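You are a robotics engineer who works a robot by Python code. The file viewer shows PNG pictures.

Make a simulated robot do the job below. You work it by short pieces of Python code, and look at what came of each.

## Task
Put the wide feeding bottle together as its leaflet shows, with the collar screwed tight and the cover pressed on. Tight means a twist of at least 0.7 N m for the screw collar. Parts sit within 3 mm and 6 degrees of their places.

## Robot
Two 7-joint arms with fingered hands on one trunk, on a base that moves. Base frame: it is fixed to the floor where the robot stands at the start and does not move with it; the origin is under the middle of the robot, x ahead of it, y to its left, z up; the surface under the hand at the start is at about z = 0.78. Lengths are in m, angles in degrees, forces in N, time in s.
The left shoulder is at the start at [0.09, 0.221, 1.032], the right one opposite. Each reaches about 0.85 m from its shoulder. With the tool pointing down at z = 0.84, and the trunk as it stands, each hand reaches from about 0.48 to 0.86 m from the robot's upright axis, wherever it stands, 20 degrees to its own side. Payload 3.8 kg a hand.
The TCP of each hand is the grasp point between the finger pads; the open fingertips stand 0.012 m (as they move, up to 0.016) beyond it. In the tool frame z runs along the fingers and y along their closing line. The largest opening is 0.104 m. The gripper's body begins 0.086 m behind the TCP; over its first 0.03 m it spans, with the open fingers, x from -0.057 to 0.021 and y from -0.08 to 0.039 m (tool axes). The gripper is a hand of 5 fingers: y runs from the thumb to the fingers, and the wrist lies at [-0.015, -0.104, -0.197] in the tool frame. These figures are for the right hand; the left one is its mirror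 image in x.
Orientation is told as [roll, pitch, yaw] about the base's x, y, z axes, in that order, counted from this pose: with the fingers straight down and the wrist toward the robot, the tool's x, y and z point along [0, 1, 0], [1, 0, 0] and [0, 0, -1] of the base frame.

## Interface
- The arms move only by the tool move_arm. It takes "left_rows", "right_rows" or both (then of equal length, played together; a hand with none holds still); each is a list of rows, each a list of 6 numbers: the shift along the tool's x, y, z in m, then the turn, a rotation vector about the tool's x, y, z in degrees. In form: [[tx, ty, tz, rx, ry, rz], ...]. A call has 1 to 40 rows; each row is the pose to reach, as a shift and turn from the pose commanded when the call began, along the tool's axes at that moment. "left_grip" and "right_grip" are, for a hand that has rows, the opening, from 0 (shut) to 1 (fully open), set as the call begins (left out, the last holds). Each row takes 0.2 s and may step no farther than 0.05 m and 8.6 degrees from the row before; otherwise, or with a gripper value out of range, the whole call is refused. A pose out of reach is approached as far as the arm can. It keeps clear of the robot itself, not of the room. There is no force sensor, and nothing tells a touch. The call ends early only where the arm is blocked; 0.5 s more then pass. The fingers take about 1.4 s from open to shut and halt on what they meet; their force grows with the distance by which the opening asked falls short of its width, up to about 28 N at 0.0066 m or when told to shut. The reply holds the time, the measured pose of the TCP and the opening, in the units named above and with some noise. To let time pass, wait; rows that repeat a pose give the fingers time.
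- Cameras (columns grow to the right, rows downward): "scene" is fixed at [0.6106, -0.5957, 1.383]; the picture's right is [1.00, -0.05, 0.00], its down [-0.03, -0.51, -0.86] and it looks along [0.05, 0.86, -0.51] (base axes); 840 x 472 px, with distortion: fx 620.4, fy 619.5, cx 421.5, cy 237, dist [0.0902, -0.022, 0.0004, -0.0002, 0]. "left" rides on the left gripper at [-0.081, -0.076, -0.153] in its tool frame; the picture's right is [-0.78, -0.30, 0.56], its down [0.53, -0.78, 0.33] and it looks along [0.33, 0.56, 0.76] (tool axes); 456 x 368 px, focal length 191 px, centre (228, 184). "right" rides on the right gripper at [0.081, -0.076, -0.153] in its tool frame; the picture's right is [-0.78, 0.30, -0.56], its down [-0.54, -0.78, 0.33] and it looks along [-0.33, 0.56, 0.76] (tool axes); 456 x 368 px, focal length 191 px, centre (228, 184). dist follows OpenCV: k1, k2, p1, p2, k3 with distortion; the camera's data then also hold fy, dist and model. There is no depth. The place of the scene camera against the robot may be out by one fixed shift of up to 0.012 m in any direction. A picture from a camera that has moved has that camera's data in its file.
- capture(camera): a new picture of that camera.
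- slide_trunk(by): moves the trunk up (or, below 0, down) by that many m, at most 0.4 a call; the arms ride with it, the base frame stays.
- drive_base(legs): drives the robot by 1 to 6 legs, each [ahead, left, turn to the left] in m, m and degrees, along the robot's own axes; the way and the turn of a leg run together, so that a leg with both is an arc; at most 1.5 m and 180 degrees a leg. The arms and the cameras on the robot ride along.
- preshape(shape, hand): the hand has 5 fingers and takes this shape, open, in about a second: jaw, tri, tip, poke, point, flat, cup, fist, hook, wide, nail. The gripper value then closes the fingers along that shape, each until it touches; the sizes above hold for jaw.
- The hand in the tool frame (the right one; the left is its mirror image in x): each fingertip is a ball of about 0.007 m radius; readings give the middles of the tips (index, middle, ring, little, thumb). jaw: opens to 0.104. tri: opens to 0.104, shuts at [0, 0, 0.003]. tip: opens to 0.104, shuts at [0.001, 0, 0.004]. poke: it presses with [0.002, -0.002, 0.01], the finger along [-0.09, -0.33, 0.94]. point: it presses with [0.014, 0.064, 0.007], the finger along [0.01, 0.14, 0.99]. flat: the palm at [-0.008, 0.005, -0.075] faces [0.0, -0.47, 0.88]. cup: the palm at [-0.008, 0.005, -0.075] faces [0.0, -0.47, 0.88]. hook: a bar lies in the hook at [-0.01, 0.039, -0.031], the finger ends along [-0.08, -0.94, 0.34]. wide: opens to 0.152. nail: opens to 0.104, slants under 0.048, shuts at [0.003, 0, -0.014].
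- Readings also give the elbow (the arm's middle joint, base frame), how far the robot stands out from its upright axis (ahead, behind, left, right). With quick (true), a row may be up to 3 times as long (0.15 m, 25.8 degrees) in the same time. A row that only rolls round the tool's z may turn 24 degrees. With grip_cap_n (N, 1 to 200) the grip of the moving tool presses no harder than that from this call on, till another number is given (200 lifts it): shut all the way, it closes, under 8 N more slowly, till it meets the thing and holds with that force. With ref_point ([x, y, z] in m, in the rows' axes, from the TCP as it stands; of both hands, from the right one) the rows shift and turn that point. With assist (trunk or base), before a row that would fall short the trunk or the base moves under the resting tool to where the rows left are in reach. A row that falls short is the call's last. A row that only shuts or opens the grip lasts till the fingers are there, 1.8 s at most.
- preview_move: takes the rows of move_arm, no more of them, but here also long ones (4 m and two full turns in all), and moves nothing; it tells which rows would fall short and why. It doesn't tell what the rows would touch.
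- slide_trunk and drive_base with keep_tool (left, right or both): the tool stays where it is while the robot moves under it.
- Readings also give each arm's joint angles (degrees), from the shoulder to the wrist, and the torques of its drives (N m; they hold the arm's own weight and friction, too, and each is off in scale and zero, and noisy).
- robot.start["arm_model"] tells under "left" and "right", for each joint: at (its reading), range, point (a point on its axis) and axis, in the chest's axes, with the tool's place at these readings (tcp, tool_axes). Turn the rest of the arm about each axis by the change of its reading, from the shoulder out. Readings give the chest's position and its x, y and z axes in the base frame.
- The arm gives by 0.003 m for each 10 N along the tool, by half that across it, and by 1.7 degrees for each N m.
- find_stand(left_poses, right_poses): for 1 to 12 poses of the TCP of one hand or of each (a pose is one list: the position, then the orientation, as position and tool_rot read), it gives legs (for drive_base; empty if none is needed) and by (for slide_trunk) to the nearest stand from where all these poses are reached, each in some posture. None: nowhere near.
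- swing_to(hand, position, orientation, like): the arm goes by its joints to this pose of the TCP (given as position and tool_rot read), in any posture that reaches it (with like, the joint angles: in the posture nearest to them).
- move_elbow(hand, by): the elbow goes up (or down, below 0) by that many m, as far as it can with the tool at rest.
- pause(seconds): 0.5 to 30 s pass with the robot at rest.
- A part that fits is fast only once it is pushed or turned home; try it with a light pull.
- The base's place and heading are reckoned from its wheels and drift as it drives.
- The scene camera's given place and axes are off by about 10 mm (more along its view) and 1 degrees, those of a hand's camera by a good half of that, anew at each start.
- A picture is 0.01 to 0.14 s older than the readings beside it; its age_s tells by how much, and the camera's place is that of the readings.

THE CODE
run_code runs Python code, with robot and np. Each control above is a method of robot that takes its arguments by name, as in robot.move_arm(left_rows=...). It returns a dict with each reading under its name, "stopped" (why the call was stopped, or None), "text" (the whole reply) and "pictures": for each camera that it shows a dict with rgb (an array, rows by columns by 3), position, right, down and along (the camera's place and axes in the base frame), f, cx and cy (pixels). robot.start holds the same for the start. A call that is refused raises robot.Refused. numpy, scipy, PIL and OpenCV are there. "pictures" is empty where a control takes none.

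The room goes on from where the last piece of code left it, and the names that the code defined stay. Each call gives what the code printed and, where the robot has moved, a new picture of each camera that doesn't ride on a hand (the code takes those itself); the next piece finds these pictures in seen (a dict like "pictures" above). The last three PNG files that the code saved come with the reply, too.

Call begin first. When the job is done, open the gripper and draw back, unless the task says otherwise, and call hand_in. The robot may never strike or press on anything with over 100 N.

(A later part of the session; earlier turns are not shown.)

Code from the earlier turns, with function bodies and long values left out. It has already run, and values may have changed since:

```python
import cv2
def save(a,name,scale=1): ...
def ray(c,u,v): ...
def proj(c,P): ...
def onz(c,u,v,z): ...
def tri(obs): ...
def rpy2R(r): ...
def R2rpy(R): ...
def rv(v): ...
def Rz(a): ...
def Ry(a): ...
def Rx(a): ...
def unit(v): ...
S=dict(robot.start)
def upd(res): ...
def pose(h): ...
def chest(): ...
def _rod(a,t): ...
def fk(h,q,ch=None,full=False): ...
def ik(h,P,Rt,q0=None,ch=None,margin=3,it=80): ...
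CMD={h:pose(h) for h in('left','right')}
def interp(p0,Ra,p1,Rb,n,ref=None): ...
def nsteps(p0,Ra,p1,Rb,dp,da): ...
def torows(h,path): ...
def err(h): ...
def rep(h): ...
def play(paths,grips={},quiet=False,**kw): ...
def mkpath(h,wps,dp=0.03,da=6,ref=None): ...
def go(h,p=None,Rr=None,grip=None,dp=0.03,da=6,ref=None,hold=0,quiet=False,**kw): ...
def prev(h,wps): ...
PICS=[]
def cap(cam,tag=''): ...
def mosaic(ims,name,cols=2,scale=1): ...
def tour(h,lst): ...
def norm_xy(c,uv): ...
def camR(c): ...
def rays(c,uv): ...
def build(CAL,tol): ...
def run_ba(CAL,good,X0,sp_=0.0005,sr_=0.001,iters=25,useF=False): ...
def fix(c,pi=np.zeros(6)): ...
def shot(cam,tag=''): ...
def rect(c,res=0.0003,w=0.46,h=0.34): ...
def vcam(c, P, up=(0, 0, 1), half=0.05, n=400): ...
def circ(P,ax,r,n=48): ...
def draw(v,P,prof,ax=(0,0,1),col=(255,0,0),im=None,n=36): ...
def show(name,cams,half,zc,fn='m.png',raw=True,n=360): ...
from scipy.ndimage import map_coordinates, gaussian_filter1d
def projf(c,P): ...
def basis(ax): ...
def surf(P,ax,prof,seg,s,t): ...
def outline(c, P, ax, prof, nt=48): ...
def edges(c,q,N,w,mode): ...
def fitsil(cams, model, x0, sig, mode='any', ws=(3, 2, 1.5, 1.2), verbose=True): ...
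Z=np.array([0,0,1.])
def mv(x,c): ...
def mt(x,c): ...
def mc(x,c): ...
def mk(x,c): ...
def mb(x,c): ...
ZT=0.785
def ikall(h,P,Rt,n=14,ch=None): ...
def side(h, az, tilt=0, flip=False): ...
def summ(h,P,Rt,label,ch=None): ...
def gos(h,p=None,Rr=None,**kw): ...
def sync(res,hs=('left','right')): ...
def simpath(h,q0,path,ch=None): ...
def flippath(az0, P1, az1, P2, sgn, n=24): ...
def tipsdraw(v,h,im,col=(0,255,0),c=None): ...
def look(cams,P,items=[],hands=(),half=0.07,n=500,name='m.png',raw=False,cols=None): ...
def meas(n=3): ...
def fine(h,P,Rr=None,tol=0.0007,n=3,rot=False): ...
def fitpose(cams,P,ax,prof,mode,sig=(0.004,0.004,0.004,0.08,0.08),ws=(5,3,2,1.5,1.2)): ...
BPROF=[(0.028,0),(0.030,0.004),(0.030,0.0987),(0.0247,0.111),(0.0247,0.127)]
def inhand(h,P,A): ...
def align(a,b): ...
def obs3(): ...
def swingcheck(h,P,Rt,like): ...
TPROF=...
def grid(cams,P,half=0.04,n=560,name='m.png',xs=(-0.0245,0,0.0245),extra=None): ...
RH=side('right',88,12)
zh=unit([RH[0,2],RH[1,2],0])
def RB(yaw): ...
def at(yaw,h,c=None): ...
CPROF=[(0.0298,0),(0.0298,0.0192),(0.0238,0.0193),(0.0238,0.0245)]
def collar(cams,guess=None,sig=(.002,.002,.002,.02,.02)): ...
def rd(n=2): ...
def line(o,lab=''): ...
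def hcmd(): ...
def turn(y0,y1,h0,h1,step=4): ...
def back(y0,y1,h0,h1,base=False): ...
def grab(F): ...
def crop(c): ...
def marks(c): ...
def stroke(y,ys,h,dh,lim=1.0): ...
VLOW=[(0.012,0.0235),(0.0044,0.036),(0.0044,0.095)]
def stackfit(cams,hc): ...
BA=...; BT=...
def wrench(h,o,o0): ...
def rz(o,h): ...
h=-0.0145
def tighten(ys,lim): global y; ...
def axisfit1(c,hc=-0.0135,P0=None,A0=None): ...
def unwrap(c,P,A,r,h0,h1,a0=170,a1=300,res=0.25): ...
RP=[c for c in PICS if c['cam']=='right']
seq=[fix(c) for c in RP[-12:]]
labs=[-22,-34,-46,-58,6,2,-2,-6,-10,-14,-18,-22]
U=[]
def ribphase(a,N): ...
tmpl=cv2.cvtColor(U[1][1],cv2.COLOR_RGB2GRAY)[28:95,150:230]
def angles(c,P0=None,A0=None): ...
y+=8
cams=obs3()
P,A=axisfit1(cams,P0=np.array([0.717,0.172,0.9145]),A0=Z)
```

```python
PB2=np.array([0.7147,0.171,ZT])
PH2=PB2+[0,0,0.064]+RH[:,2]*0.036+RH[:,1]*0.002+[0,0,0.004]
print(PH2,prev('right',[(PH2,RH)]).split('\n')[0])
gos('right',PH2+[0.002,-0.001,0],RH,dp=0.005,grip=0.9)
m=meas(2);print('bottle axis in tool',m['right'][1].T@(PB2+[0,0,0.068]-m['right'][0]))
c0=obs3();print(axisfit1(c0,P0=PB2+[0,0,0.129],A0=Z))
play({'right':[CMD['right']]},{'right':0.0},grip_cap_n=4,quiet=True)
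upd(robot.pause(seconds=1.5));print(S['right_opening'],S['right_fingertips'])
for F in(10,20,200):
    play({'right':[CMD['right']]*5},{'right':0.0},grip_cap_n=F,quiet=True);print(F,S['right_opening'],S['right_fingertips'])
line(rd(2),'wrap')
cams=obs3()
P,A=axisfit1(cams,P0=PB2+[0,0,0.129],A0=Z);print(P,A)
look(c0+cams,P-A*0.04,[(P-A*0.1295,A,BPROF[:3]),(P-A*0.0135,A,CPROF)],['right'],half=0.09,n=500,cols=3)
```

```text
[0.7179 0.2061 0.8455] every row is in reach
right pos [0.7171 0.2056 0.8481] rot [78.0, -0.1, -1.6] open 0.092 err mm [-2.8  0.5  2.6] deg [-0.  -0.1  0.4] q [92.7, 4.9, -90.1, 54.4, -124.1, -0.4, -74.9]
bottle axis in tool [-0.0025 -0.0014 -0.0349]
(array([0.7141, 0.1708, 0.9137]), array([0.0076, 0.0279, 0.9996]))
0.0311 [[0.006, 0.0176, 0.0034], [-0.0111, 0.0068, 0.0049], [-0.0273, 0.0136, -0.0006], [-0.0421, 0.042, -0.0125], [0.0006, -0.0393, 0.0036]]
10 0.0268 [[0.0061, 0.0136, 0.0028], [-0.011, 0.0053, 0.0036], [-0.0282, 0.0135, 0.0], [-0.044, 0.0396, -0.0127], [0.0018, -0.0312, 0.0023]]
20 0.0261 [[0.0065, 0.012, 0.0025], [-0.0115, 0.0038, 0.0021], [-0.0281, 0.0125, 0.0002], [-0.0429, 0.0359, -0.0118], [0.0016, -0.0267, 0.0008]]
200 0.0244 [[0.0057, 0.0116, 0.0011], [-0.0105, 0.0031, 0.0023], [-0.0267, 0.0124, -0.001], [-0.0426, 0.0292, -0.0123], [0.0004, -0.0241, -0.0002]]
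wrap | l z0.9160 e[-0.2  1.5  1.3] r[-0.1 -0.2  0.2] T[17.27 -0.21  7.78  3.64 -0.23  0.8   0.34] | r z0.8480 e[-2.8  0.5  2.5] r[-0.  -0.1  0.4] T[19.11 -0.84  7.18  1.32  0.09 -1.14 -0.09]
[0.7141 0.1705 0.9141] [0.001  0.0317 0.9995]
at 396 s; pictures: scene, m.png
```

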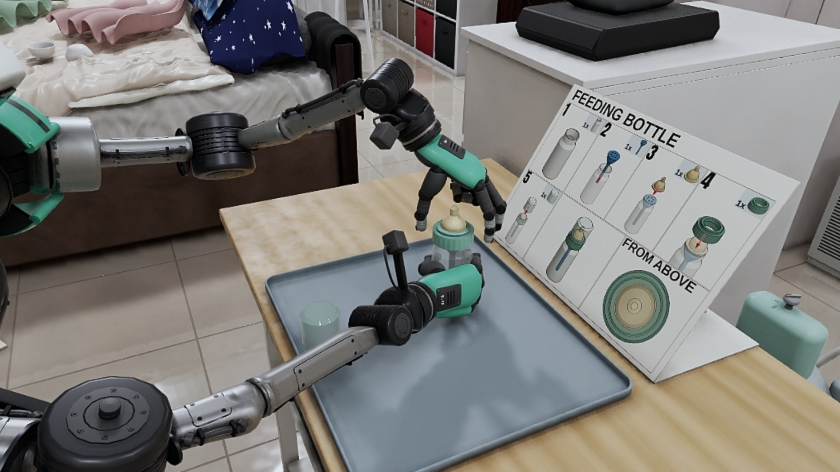

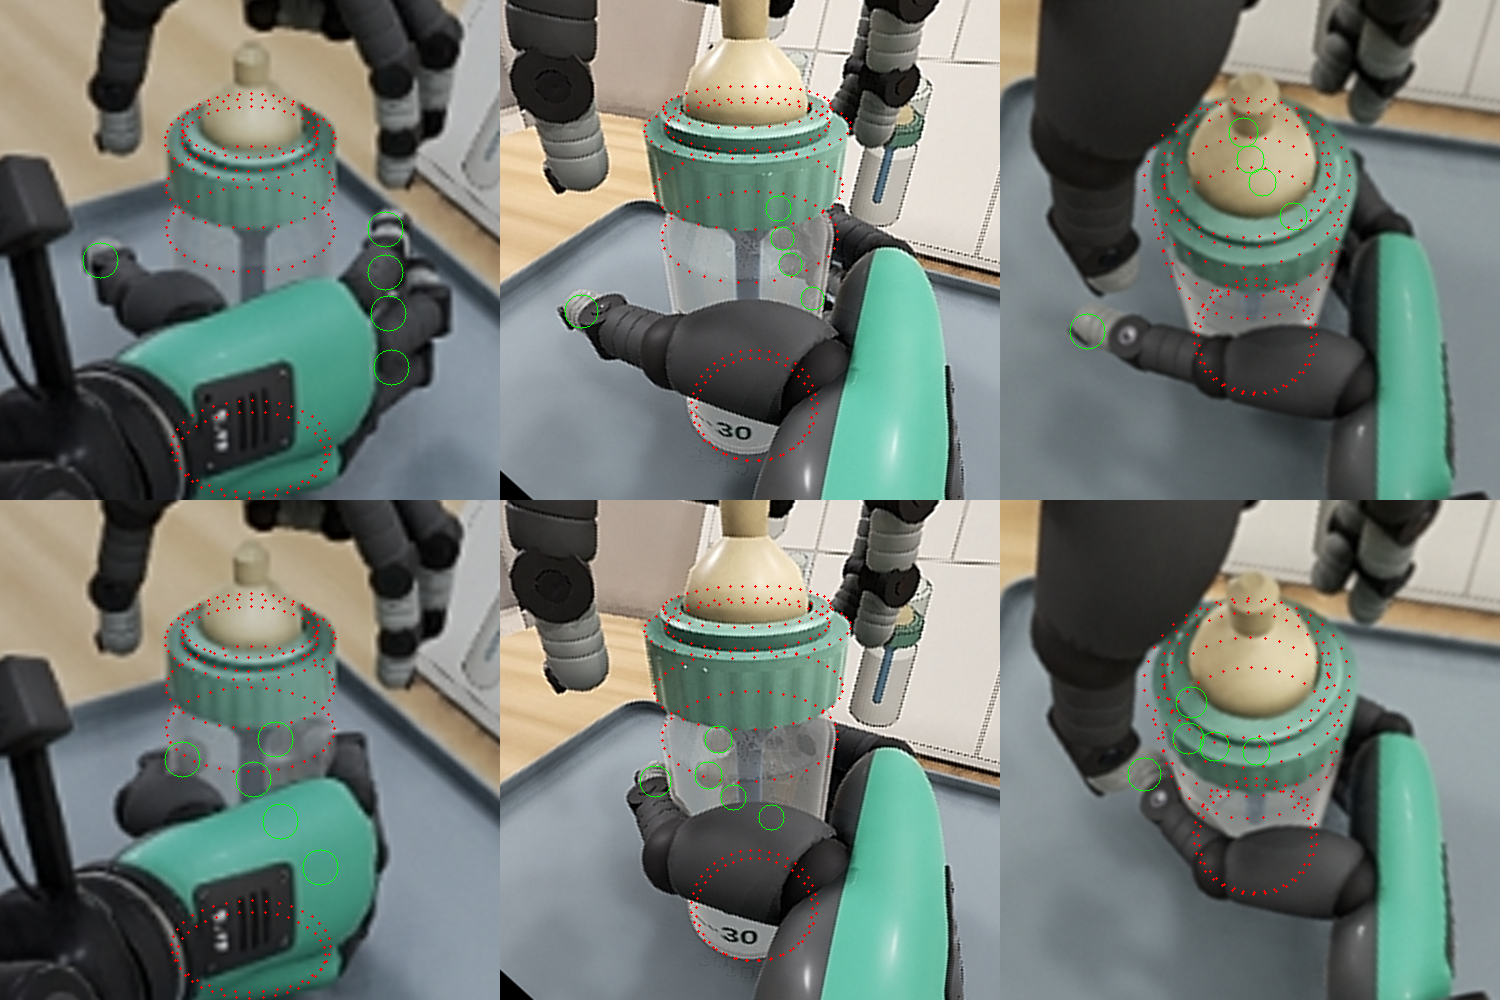

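```python
BT=np.array([0.7142,0.1706,0.914]);BA=unit([0,0.005,1]);h=-0.015
go('left',*at(y,h),dp=0.004,quiet=True)
turn(y,15,h,h,step=6);y=15
turn(y,13,h,h);y=13
ob=rd(4);line(ob,'open');rz0={k:rz(ob,k) for k in CMD}
play({'left':[CMD['left']]},{'left':0.0},grip_cap_n=6,quiet=True)
play({'left':[CMD['left']]*5},{'left':0.0},grip_cap_n=200,quiet=True);print(S['left_opening'],S['left_fingertips'])
line(rd(2),'held');cH=shot('right')
ims=[];TL=[]
tighten([9,5,1,-2,-5,-8,-11,-14,-17,-20],1.1)
tm30=cv2.cvtColor(unwrap(cH,BT,BA,0.030,-0.124,-0.100),cv2.COLOR_RGB2GRAY)
save(np.vstack([unwrap(c,BT,BA,0.030,-0.124,-0.100) for c in (cH,TL[-1][3])]),'a.png')
```

```text
open | l z0.9157 e[-0.6  1.   1.7] r[-0.4 -0.3  0.4] T[17.18 -0.41  7.91  3.31 -0.56  0.61  0.32] | r z0.8480 e[-2.8  0.5  2.5] r[-0.  -0.1  0.4] T[19.2  -0.82  7.3   1.65  0.11 -1.15 -0.16]
0.0437 [[-0.0091, 0.0304, 0.0038], [0.0093, 0.029, 0.004], [0.0252, -0.0058, -0.065], [0.037, -0.0049, -0.071], [-0.0001, -0.0355, 0.0028]]
held | l z0.9162 e[-0.1  1.2  2.2] r[-0.4 -0.3  0.5] T[17.47 -0.95  8.06  4.05 -0.22  0.45  0.28] | r z0.8473 e[-1.   1.7  1.8] r[-0.1 -0.3  0.2] T[19.19 -0.49  7.48  1.26  0.2  -0.85 -0.06]
9 give deg 0.37 -0.67 -> Nm 0.22 0.39 | joint Mz 0.23 -0.49 F [-3.8 -1.1  1.8] [ 2.2  1.8 -1.1] open 0.0431 0.0229
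5 give deg 1.03 -1.3 -> Nm 0.61 0.77 | joint Mz 0.59 -1.65 F [-8.1 -1.3  1.4] [ 1.5  1.4 -1.7] open 0.0432 0.0231
1 give deg 1.33 -1.97 -> Nm 0.78 1.16 | joint Mz 0.98 -1.1 F [-10.6  -0.6   0.5] [ 2.9 -1.6 -2.6] open 0.0435 0.0231
-2 give deg 1.53 -2.1 -> Nm 0.9 1.24 | joint Mz 1.06 -0.35 F [-9.9 -0.1  0.7] [ 2.3 -1.6 -3.4] open 0.0434 0.0226
-5 give deg 2.0 -2.34 -> Nm 1.17 1.37 | joint Mz 1.2 0.18 F [-9.9  0.4  1.9] [ 4.3 -1.4 -3.4] open 0.0435 0.0226
at 418 s; pictures: scene, m.png, a.png
```

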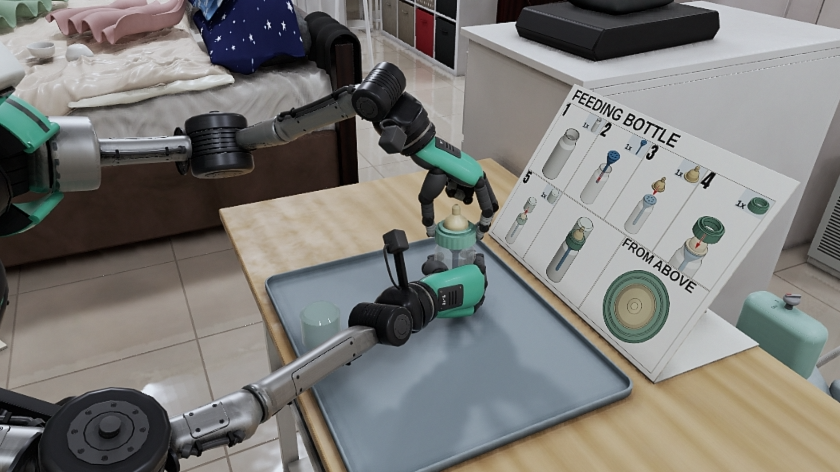

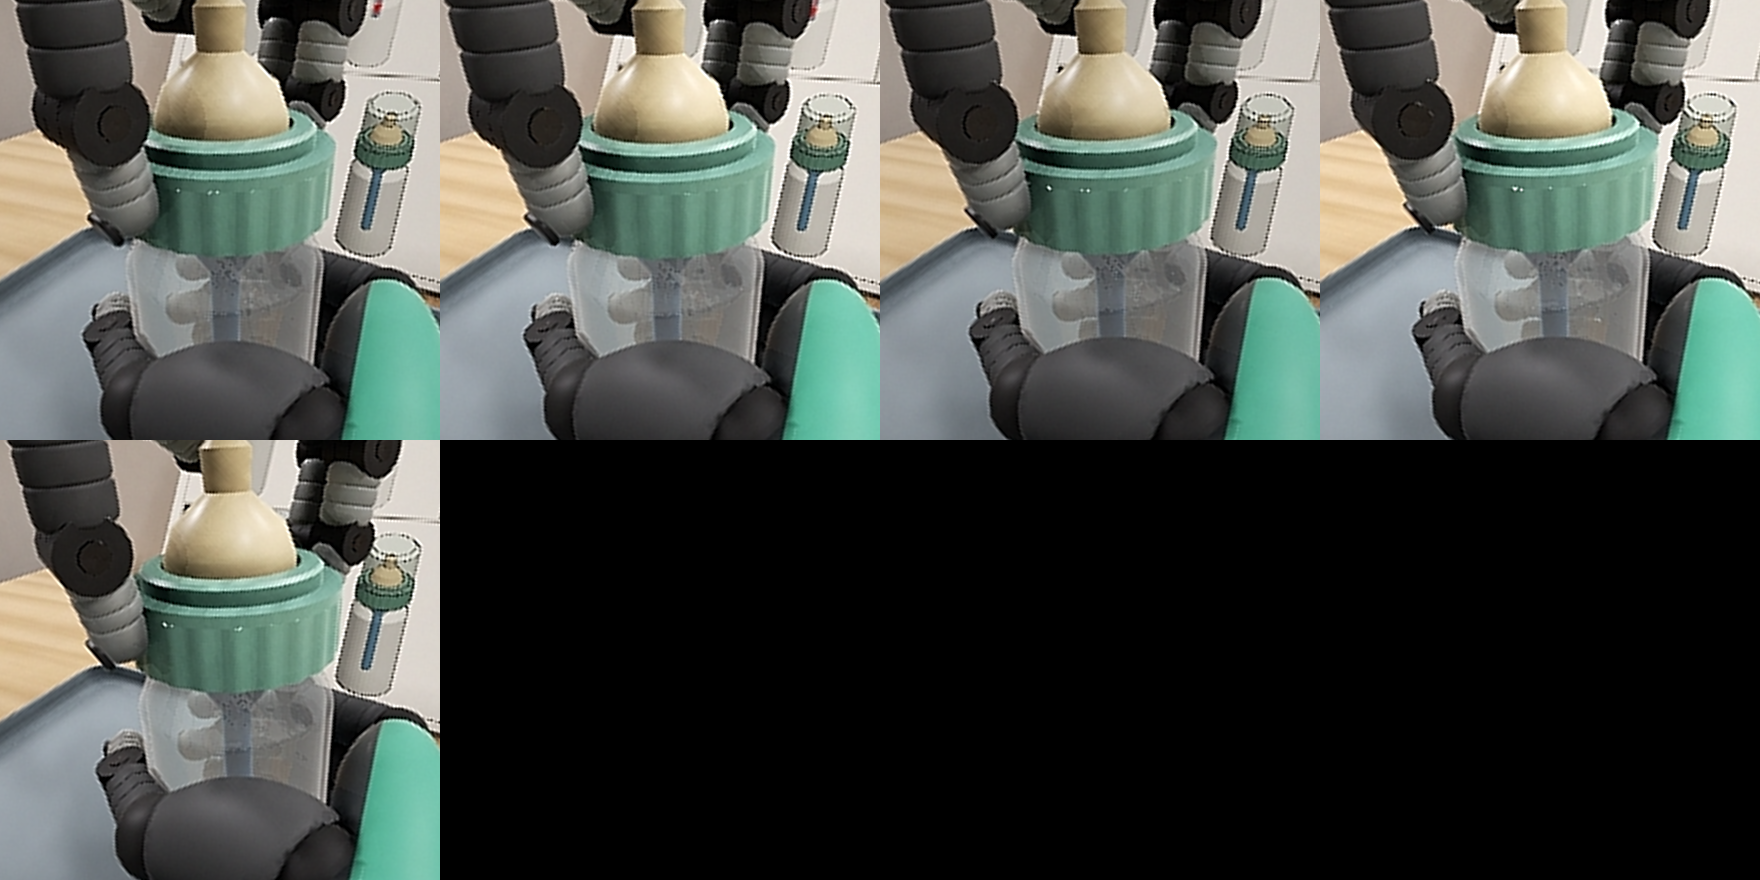

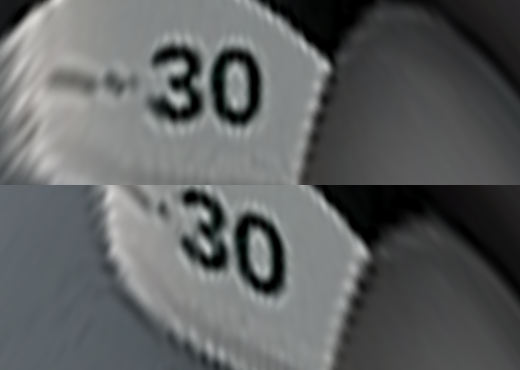

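```python
print(y,h,BT,BA)
o=rd(3);line(o,'now')
print('Nm by give',round((rz(o,'left')-rz0['left'])/1.7,2),round(-(rz(o,'right')-rz0['right'])/1.7,2),'by joints',round(-wrench('left',o,ob)[5],2))
turn(y,y+6,h,h,step=2);y+=6
o=rd(2);line(o,'eased')
play({'left':[CMD['left']]},{'left':0.8},quiet=True)
upd(robot.pause(seconds=1.0))
line(rd(2),'open')
cams=obs3()
P,A=axisfit1(cams,P0=BT+[0.002,0,0],A0=Z);print(P,A)
look(cams,P-A*0.04,[(P-A*0.1295,A,BPROF[:3]),(P-A*0.0135,A,CPROF)],[],half=0.09,n=560)
```

```text
-5 -0.015 [0.7142 0.1706 0.914 ] [0.    0.005 1.   ]
now | l z0.9157 e[2.9 2.5 1.7] r[-0.3 -0.6  2.4] T[17.43 -1.92  7.88  5.73  1.27 -0.4  -0.57] | r z0.8480 e[ 5.5 -1.3  2.5] r[-0.1 -0.6 -1.9] T[17.36  2.45  6.54 -0.87  0.15 -0.05 -0.11]
Nm by give 1.17 1.35 by joints 1.17
eased | l z0.9156 e[1.7 2.8 1.6] r[ 0.1 -0.5  1.4] T[17.68 -1.62  8.06  5.02  0.54  0.3  -0.34] | r z0.8473 e[ 4.  -0.5  1.7] r[-0.1 -0.4 -1.2] T[18.2   0.27  5.88  1.33  0.19 -0.62 -0.12]
open | l z0.9172 e[-0.1  1.3  3.2] r[ 0.1 -0.3  0.1] T[17.05 -0.43  7.94  3.31 -0.44  0.7   0.33] | r z0.8476 e[-2.9  2.3  2.1] r[-0.2 -0.2  0.3] T[17.11 -0.8   5.81  1.18  0.06 -0.58 -0.21]
[0.7138 0.1701 0.916 ] [-0.0276  0.0126  0.9995]
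at 425 s; pictures: scene, m.png
```

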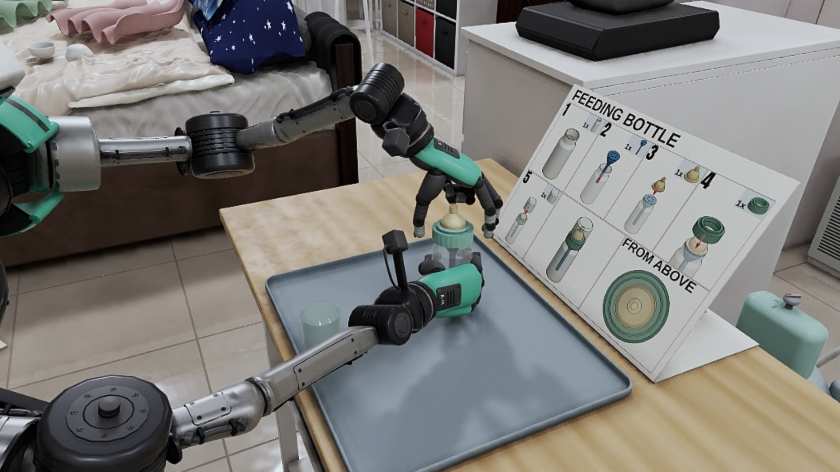

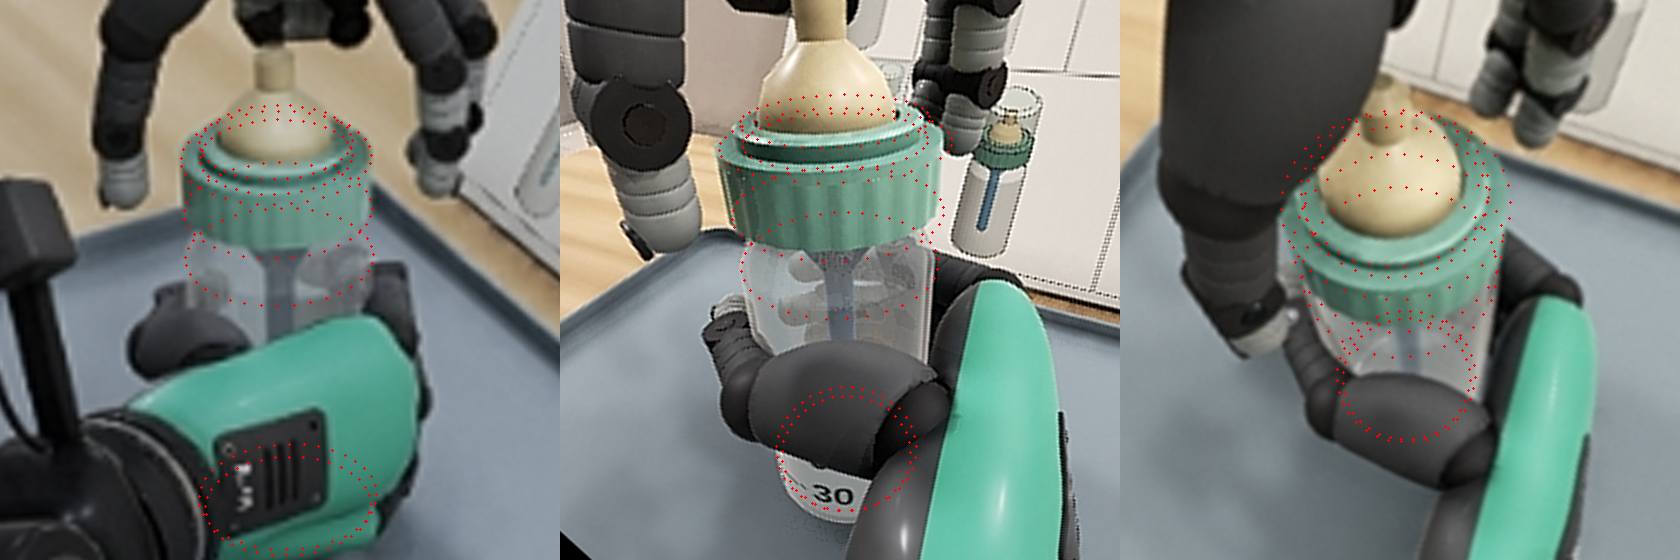

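```python
gos('left',CMD['left'][0]+[0,0,0.075],None,dp=0.015)
go('right',CMD['right'][0]+[0,0,-0.0015],None,quiet=True)
play({'right':[CMD['right']]*4},{'right':0.0},grip_cap_n=4,quiet=True)
play({'right':[CMD['right']]},{'right':0.95},quiet=True)
upd(robot.pause(seconds=1.0));print(S['right_opening'])
gos('right',CMD['right'][0]-zh*0.085+[0,0,0.006],None,dp=0.012)
gos('right',[0.735,0.06,0.875],None,dp=0.02)
upd(robot.pause(seconds=0.5))
cams=obs3()
P,A=axisfit1(cams,P0=np.array([0.715,0.170,0.914]),A0=Z);print(P,A)
print(angles(cams[1],P,Z))
look(cams,P-A*0.04,[(P-Z*0.1292,Z,BPROF[:3]),(P-Z*0.0135,Z,CPROF)],[],half=0.095,n=560)
PK=np.array([0.5241,0.0996,ZT]);KPROF=[(0.0277,0),(0.0277,0.042),(0.023,0.047)]
for yw in(0,-20,-40,-55):
    Rk=rpy2R([0,0,yw]);print(yw,prev('left',[([0.6,0.16,0.99],Rk),(PK+[0,0,0.11],Rk),(PK+[0,0,0.0315],Rk)]).split('\n')[0])
```

```text
left pos [0.7164 0.1716 0.99  ] rot [-0.2, -0.3, 1.1] open 0.0816 err mm [ 1.2 -0.   1. ] deg [ 0.1 -0.3  0.1] q [104.1, 26.0, -50.3, 69.4, 49.5, -92.3, 30.5]
0.101
right pos [0.7157 0.1198 0.8518] rot [77.9, -0.1, -1.8] open 0.096 err mm [-1.3 -0.4  1.8] deg [-0.1 -0.1  0.2] q [95.9, 20.6, -94.7, 68.6, -121.9, -3.1, -73.1]
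right pos [0.7321 0.0587 0.8776] rot [78.0, -0.1, -1.7] open 0.096 err mm [-2.9 -1.3  2.6] deg [-0.  -0.1  0.3] q [109.0, 25.4, -111.6, 69.5, -121.2, -12.7, -59.4]
[0.7153 0.1662 0.9149] [-0.0011  0.0068  1.    ]
(np.float64(-4.5), np.float64(-0.6747109188658956), np.float64(3.8252890811341045), np.float32(0.84160954), array([0.7153, 0.167 , 0.9143]), array([0.0039, 0.0279, 0.9996]))
0 every row is in reach
-20 every row is in reach
-40 every row is in reach
-55 every row is in reach
at 435 s; pictures: scene, m.png
```

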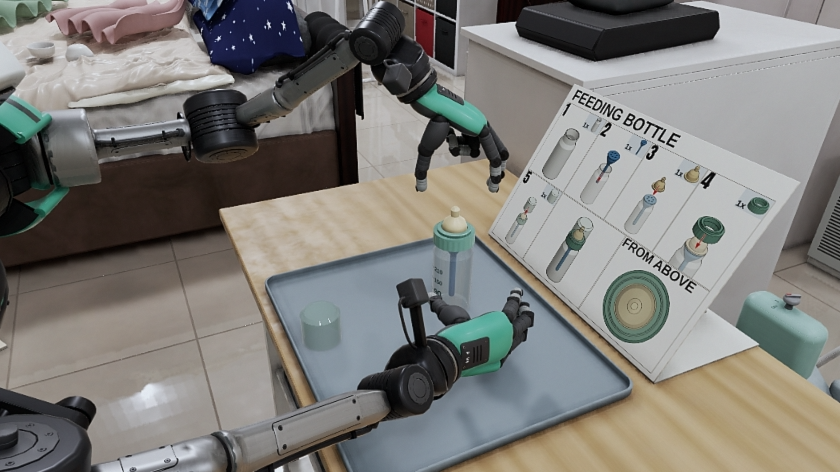

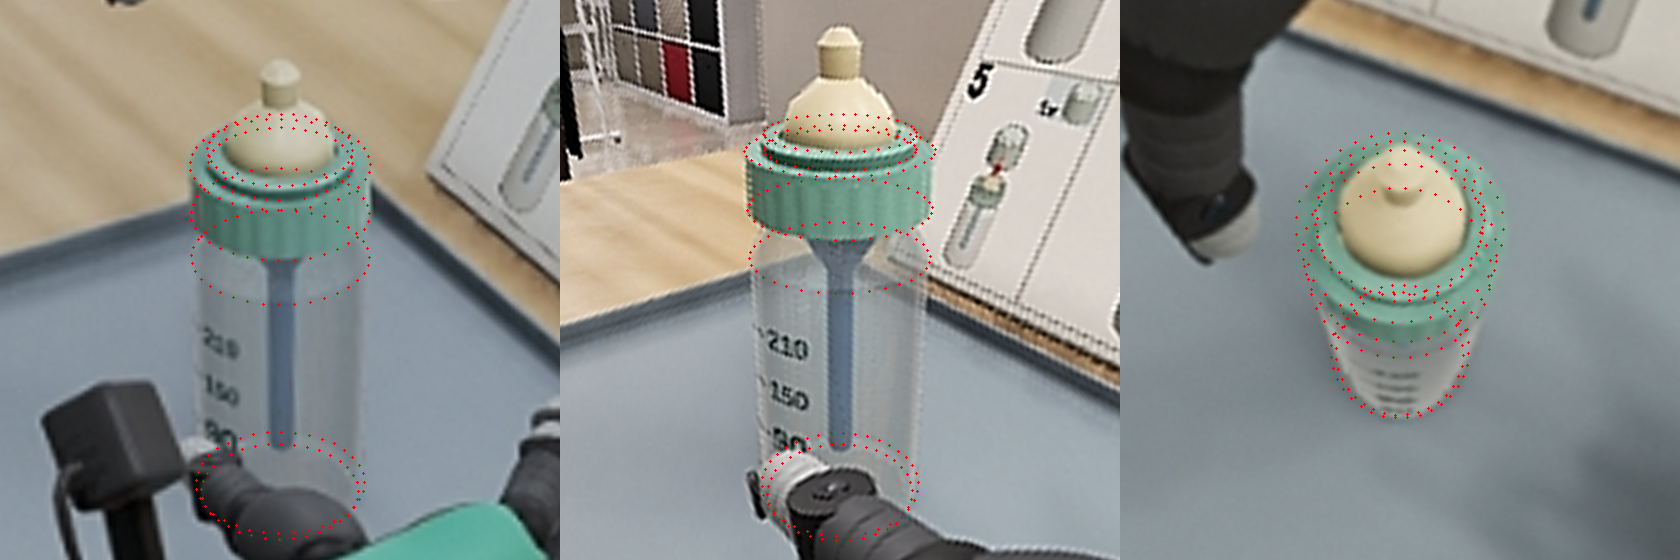

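```python
BT=np.array([0.7153,0.1664,0.9143]);BA=Z.copy()
RK=rpy2R([0,0,-25])
gos('left',[0.6,0.15,1.0],RK,dp=0.025,grip=0.78);print(S['left_elbow'])
gos('left',PK+[0,0,0.15],RK,dp=0.025);print(S['left_elbow'])
gos('left',PK+[0,0,0.085],RK,dp=0.015);print(S['left_elbow'])
upd(robot.pause(seconds=0.5))
cs=shot('scene');cl=shot('left')
print(fitsil([cs,cl],lambda x,c:[(np.r_[x[:2],ZT],Z,KPROF)],PK[:2],[.003,.003],mode=(0.3,0.7,-1),ws=(2,1.5)))
look([cs,cl],PK+[0,0,0.04],[(PK,Z,KPROF)],['left'],half=0.07,n=560)
```

```text
left pos [0.6004 0.1488 1.0032] rot [0.3, -0.3, -24.9] open 0.0797 err mm [ 0.4 -1.2  3.2] deg [ 0.1 -0.4  0.1] q [96.3, 38.2, -42.0, 97.4, 67.5, -97.2, 20.7]
[0.3422, 0.3861, 0.9889]
left pos [0.5244 0.0981 0.9345] rot [0.2, -0.3, -24.9] open 0.0797 err mm [ 0.3 -1.5 -0.5] deg [ 0.1 -0.4  0.1] q [86.3, 42.4, -44.6, 119.6, 64.4, -95.7, 36.7]
[0.3186, 0.4031, 0.9493]
left pos [0.5226 0.099  0.8714] rot [0.2, -0.2, -24.9] open 0.0797 err mm [-1.5 -0.6  1.4] deg [ 0.1 -0.3  0.1] q [77.6, 45.9, -47.2, 123.4, 58.2, -88.6, 37.0]
[0.2969, 0.414, 0.9201]
n 150 med px 0.49
[0.5246 0.0984]
at 440 s; pictures: scene, m.png
```

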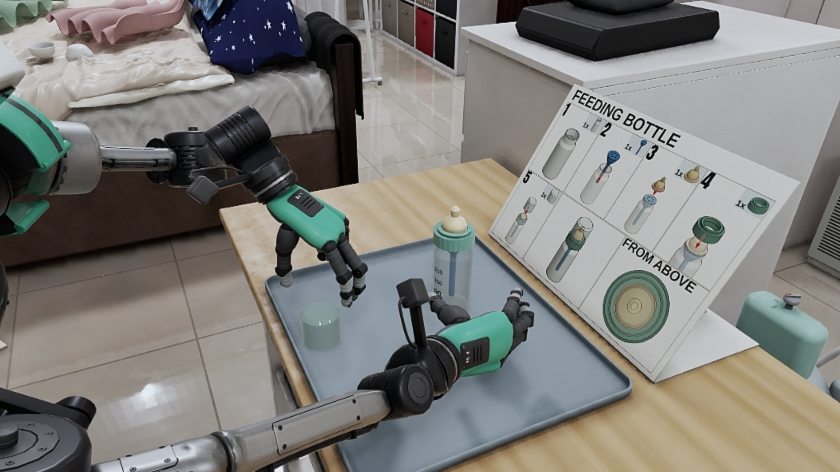

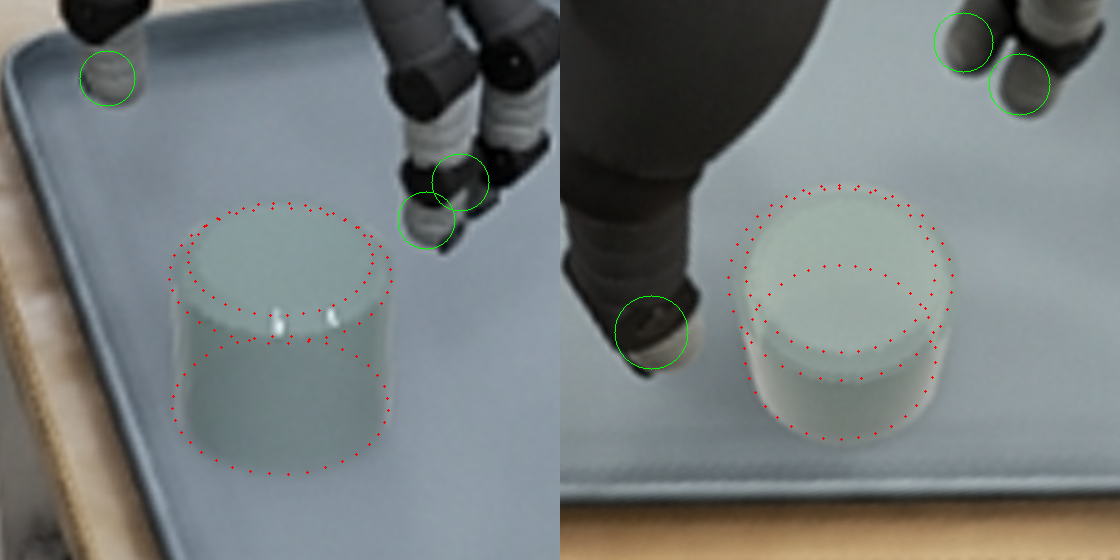

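```python
PK=np.array([0.5243,0.0992,ZT])
PgK=PK+[0,0,0.031]+RK[:,1]*0.001
gos('left',PgK+[0.001,0.0005,0.02],RK,dp=0.012)
gos('left',PgK+[0.001,0.0005,-0.001],RK,dp=0.006);print(S['left_elbow'])
m=meas(3);print('cover in tool',m['left'][1].T@(PK-m['left'][0]))
play({'left':[CMD['left']]},{'left':0.3},grip_cap_n=4,quiet=True)
upd(robot.pause(seconds=0.5));print(S['left_opening'],S['left_fingertips'])
play({'left':[CMD['left']]*4},{'left':0.3},grip_cap_n=10,quiet=True)
play({'left':[CMD['left']]*4},{'left':0.3},grip_cap_n=20,quiet=True);print(S['left_opening'],S['left_fingertips'])
go('left',CMD['left'][0]+[0,0,0.025],dp=0.008)
upd(robot.pause(seconds=0.5))
cs=shot('scene');cl=shot('left');p,Rm=pose('left')
kp=np.array([-0.0005,-0.001,0.031])
look([cs,cl],p,[(p+Rm@kp,Z,KPROF)],['left'],half=0.06,n=500,raw=True)
```

```text
left pos [0.5251 0.0997 0.8372] rot [0.2, -0.2, -24.9] open 0.0797 err mm [-1.1  0.4  1.2] deg [ 0.1 -0.3  0.1] q [73.3, 47.3, -49.0, 123.8, 54.3, -84.4, 36.7]
left pos [0.5266 0.0995 0.816 ] rot [0.1, -0.1, -25.1] open 0.0797 err mm [0.4 0.2 1. ] deg [ 0.  -0.1 -0.1] q [70.9, 47.8, -50.2, 123.7, 52.0, -81.9, 36.6]
[0.2794, 0.422, 0.9024]
cover in tool [-0.0006 -0.0018  0.0303]
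0.05 [[-0.0087, 0.031, 0.0033], [0.009, 0.0306, 0.0031], [0.024, -0.0065, -0.061], [0.0365, -0.0081, -0.0668], [0.0006, -0.0339, 0.0024]]
0.0451 [[-0.0085, 0.0301, 0.005], [0.0093, 0.0289, 0.005], [0.0248, -0.0041, -0.0646], [0.0365, -0.004, -0.0693], [0.0, -0.0326, 0.0034]]
left pos [0.5264 0.0991 0.8413] rot [0.1, -0.1, -25.1] open 0.0451 err mm [ 0.2 -0.2  1.3] deg [ 0.  -0.1 -0.1] q [73.6, 46.8, -48.5, 123.5, 54.7, -85.1, 36.5]
at 449 s; pictures: scene, m.png
```

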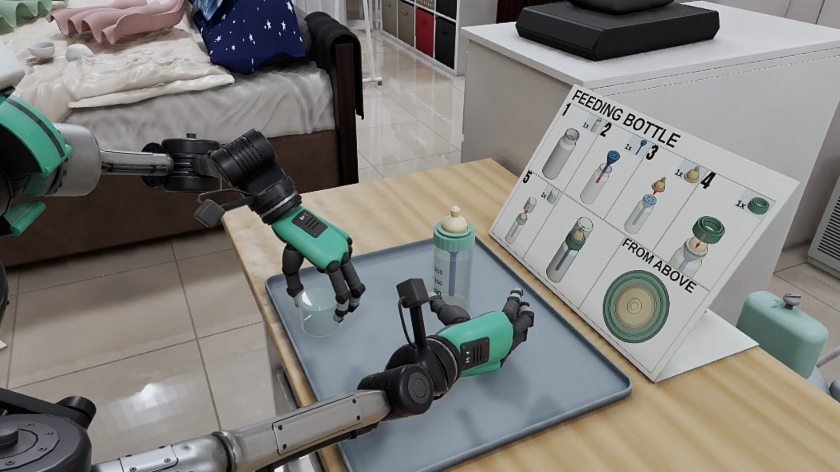

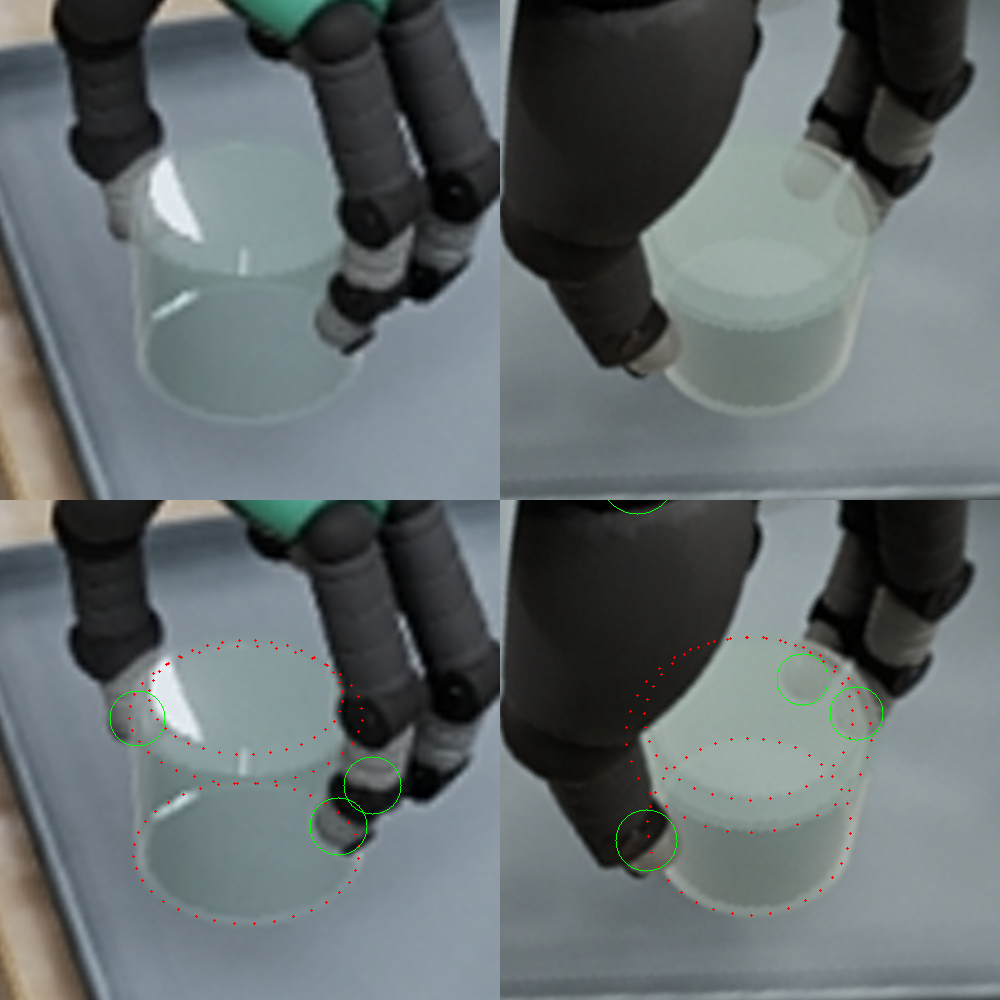

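```python
RK2=rpy2R([0,0,-10])
gos('left',[0.55,0.12,1.01],RK,dp=0.02)
gos('left',BT+[0,0,0.062]-RK2@kp,RK2,dp=0.02)
PB3=np.r_[BT[:2],ZT]
PH3=PB3+[0,0,0.064]+zh*0.006+RH[:,1]*0.002
gos('right',PH3-zh*0.07+[0.002,0,0.002],RH,dp=0.015)
gos('right',PH3+[0.002,0,-0.001],RH,dp=0.01)
play({'right':[CMD['right']]},{'right':0.72},grip_cap_n=4,quiet=True)
m=meas(3);d=m['right'][1].T@(PB3+[0,0,0.064]-m['right'][0]);print('bottle axis in tool',d)
if abs(d[1]+0.002)>0.001:
    go('right',CMD['right'][0]+RH[:,1]*(d[1]+0.002)*0.8,quiet=True);m=meas(2);print('bottle axis in tool',m['right'][1].T@(PB3+[0,0,0.064]-m['right'][0]))
play({'right':[CMD['right']]},{'right':0.3},grip_cap_n=4,quiet=True)
upd(robot.pause(seconds=1.0));print(S['right_opening'],S['right_fingertips'])
cams=obs3()
P,A=axisfit1(cams[:2],P0=BT,A0=Z);print(P,A)
p,Rm=pose('left')
look(cams,BT+[0,0,0.035],[(p+Rm@kp,Z,KPROF),(BT-Z*0.0135,Z,CPROF)],[],half=0.075,n=520,raw=True)
```

```text
left pos [0.5506 0.1211 1.0129] rot [0.1, -0.1, -25.1] open 0.0442 err mm [0.6 1.1 2.9] deg [ 0.  -0.1 -0.1] q [96.2, 38.4, -40.7, 107.4, 69.5, -102.0, 29.6]
left pos [0.7159 0.1677 1.0093] rot [-0.3, -0.2, -9.9] open 0.0442 err mm [-0.5  1.   2. ] deg [-0.3 -0.1  0.1] q [105.8, 25.4, -48.4, 65.7, 55.3, -90.5, 18.6]
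right pos [0.7148 0.1004 0.853 ] rot [77.9, -0.2, -1.7] open 0.096 err mm [-2.3 -2.   2. ] deg [-0.1 -0.2  0.3] q [97.7, 23.3, -97.7, 70.5, -120.3, -5.0, -72.7]
right pos [0.7165 0.1725 0.8492] rot [78.0, -0.1, -1.7] open 0.096 err mm [-3.   0.2  1.2] deg [-0.  -0.1  0.3] q [93.0, 11.5, -90.6, 60.9, -121.5, -0.7, -77.1]
bottle axis in tool [-0.0016 -0.0012 -0.0056]
0.051 [[0.0058, 0.0296, 0.0046], [-0.0113, 0.0304, 0.0036], [-0.0283, 0.0306, 0.0006], [-0.0437, 0.0282, -0.0116], [-0.0009, -0.0383, 0.0032]]
[0.7146 0.1686 0.9141] [0.0145 0.0079 0.9999]
at 462 s; pictures: scene, m.png
```

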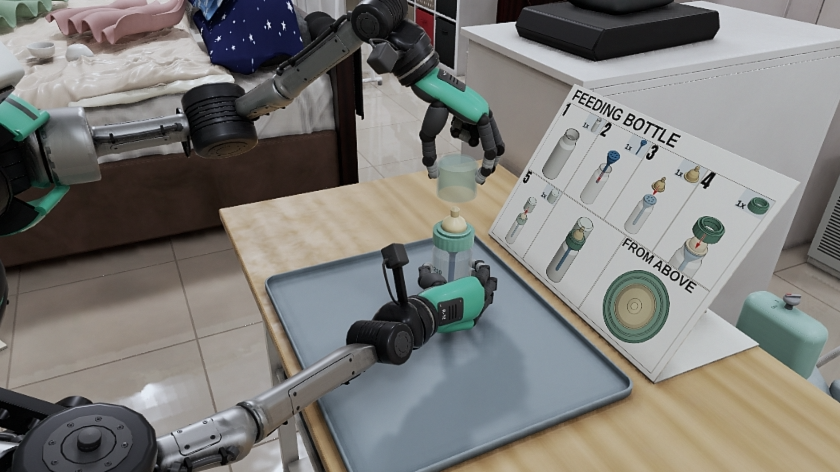

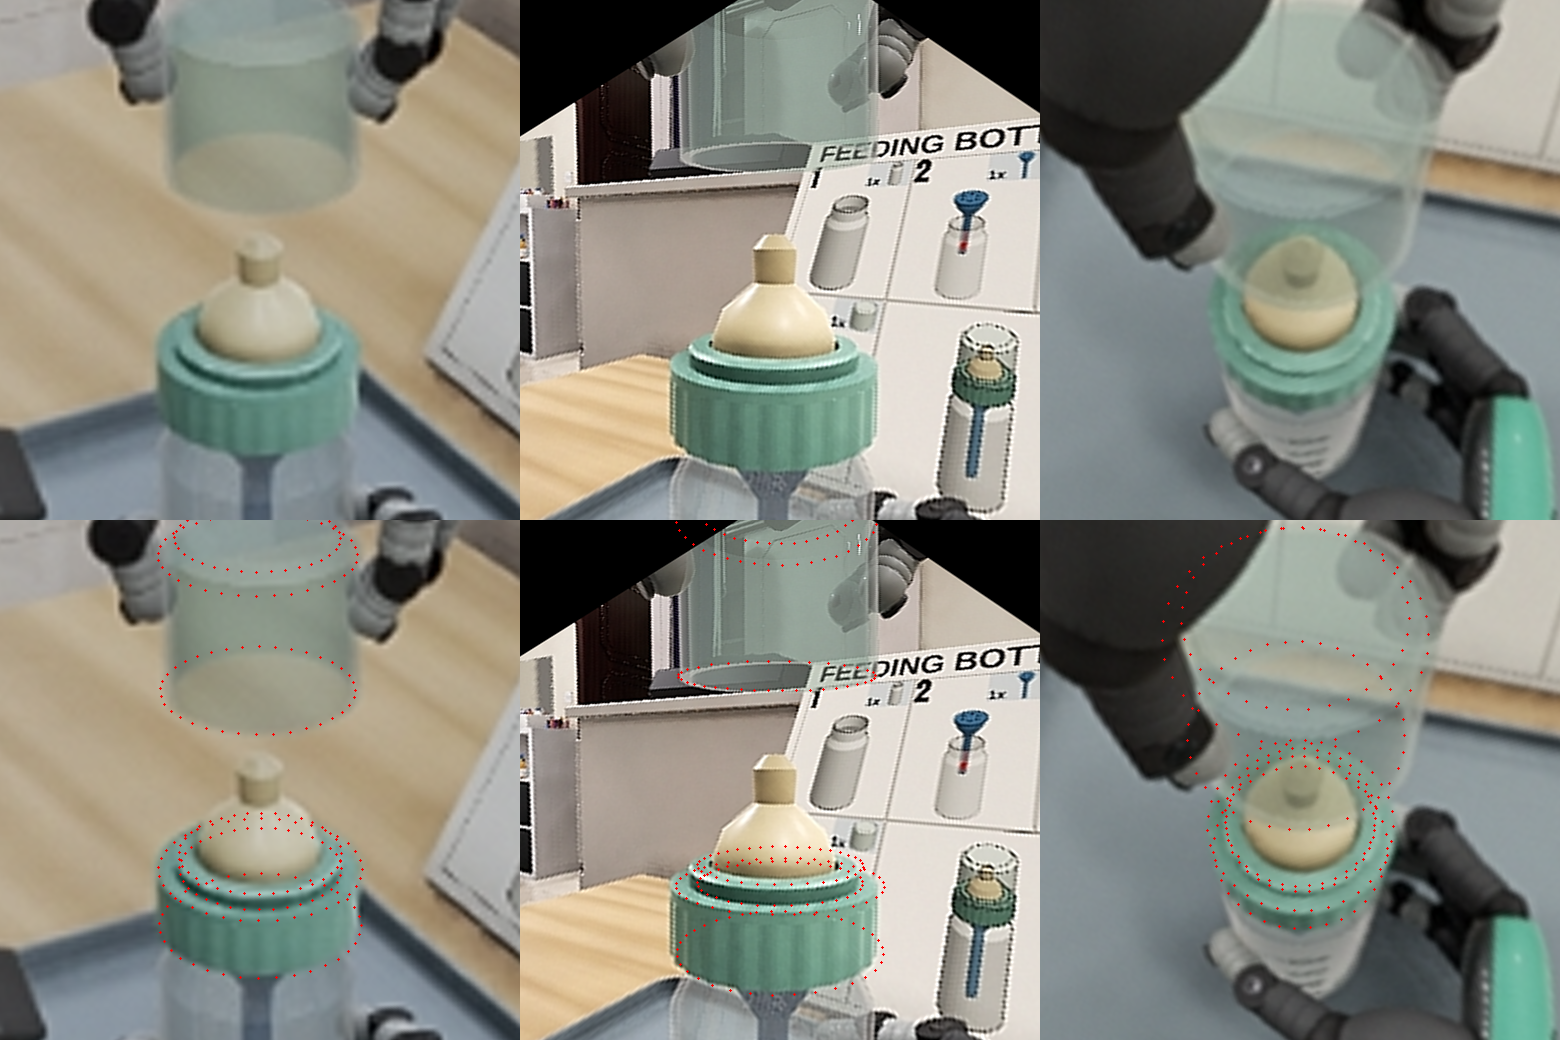

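```python
BT=np.array([0.7146,0.1672,0.9142])
gos('left',BT+[0,0,0.0135]-RK2@kp+[0,-0.0005,0],RK2,dp=0.008)
upd(robot.pause(seconds=0.5))
cams=obs3();p,Rm=pose('left')
KP,KA=fitpose(cams,p+Rm@kp,Z,KPROF,'any',sig=(.002,.002,.002,.03,.03),ws=(3,2,1.5,1.2));print(KP,KA,KP-BT)
grid(cams,BT+[0,0,0.025],half=0.05,n=620,xs=(-0.0277,0,0.0277))
```

```text
left pos [0.7154 0.169  0.9624] rot [-0.4, -0.3, -9.9] open 0.0439 err mm [-0.3  2.   3.7] deg [-0.4 -0.2  0.1] q [99.0, 28.4, -48.4, 71.9, 53.9, -87.2, 20.7]
n 184 med px 0.42
[0.7154 0.1688 0.9322] [0.0015 0.0171 0.9999] [0.0008 0.0016 0.018 ]
scene right [ 0.9914 -0.1308  0.    ] mm/px 0.161
right right [ 0.8261 -0.5635  0.    ] mm/px 0.161
left right [ 0.5646 -0.8254  0.    ] mm/px 0.161
at 464 s; pictures: scene, m.png
```

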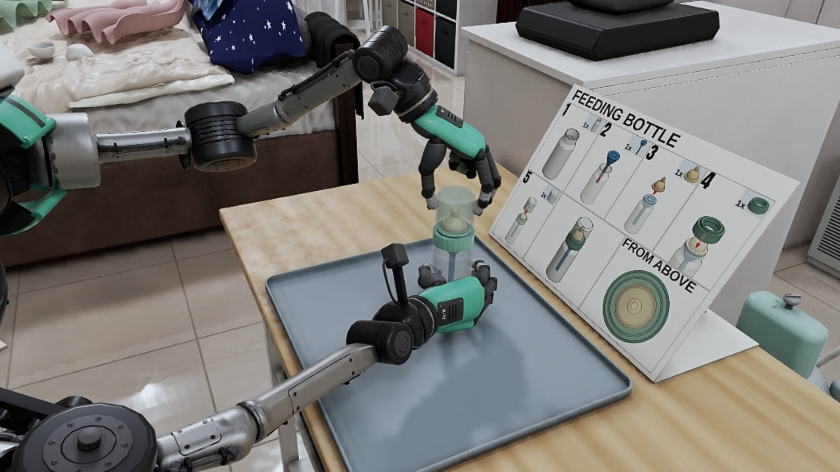

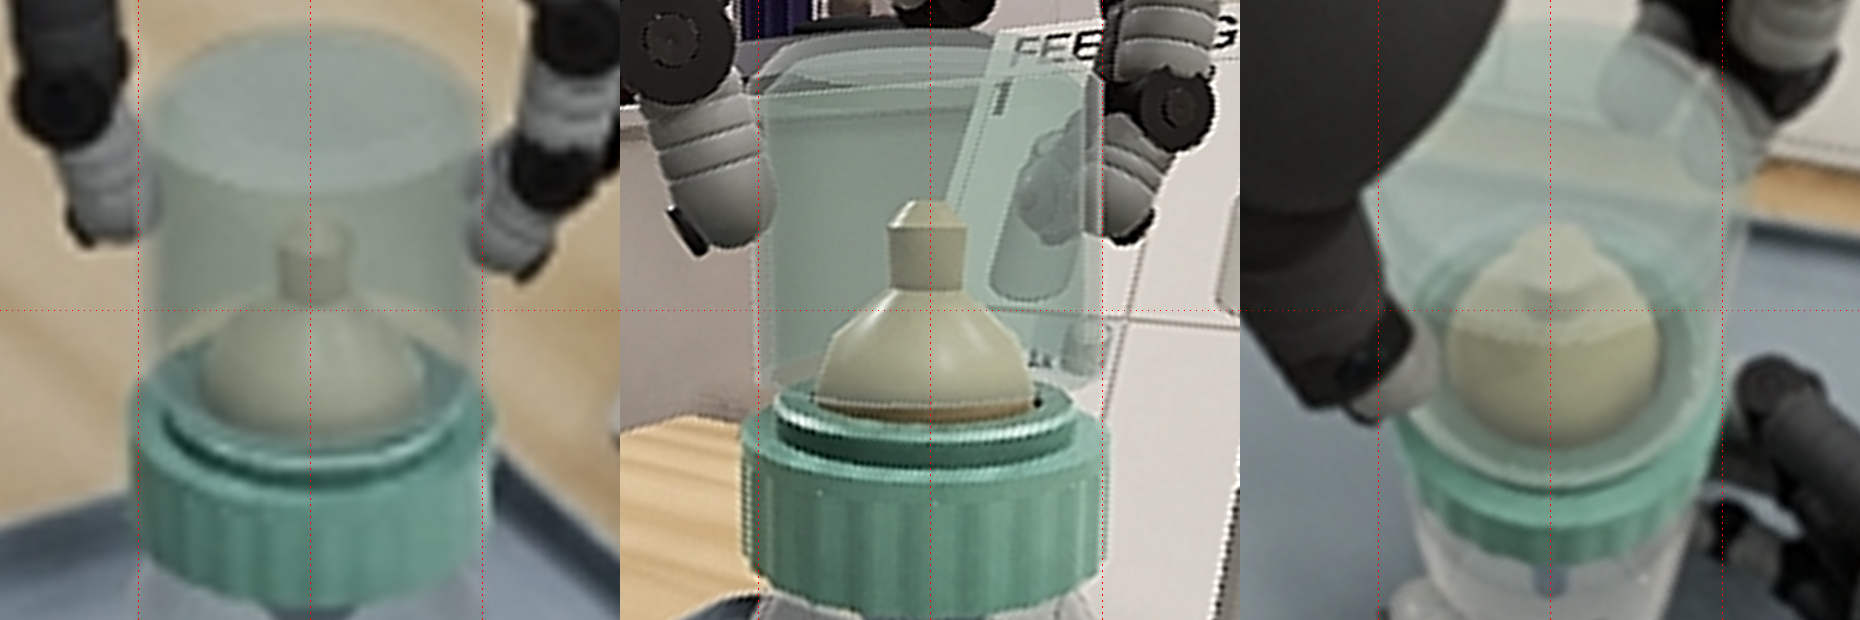

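```python
play({'left':[CMD['left']]*4},{'left':0.0},grip_cap_n=28,quiet=True)
ob=rd(3);ez0=ob['left_position'][2]-CMD['left'][0][2]
ims=[]
def push(steps,Fmax):
    for dz in steps:
        res=go('left',CMD['left'][0]-[0,0,dz],None,dp=0.0012,quiet=True)
        o=rd(2);e=o['left_position']-CMD['left'][0];w=wrench('left',o,ob)
        print('z',o['left_position'][2].round(4),'e',np.round(e*1000,1),'F give',round((e[2]-ez0)/0.0003,1),'F joints',np.round(-w[:3],1),'open',o['left_opening'].round(4))
        ims.append(vcam(shot('right'),BT+[0,0,0.02],half=0.042,n=440)['rgb'])
        if res['stopped'] or max((e[2]-ez0)/0.0003,-w[2])>Fmax: break
    mosaic(ims[-8:],'m.png',4)
push([0.004,0.003,0.002,0.002,0.002,0.002,0.002,0.002],20)
```

```text
z 0.9558 e [ 0.8 -0.2  1. ] F give -9.5 F joints [-0.1  0.1 -0.2] open 0.0407
z 0.9536 e [-0.5  0.2  1.9] F give -6.8 F joints [ 0.   0.1 -0.1] open 0.0407
z 0.9528 e [-0.6  0.2  3. ] F give -2.8 F joints [-0.5  0.2  1.1] open 0.0407
z 0.9523 e [-0.6  0.3  4.6] F give 2.3 F joints [-1.9  0.1  4.4] open 0.041
z 0.9509 e [-0.7 -0.4  5.2] F give 4.3 F joints [-2.6  0.7  7.3] open 0.0411
z 0.9507 e [-0.4 -0.   7. ] F give 10.3 F joints [-3.4  0.  10.2] open 0.0411
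z 0.9504 e [-0.8 -0.1  8.7] F give 16.0 F joints [-3.5  0.2 12.7] open 0.041
z 0.952 e [-0.8 -0.7 12.3] F give 28.0 F joints [-3.6  0.9 14.4] open 0.041
at 481 s; pictures: scene, m.png
```

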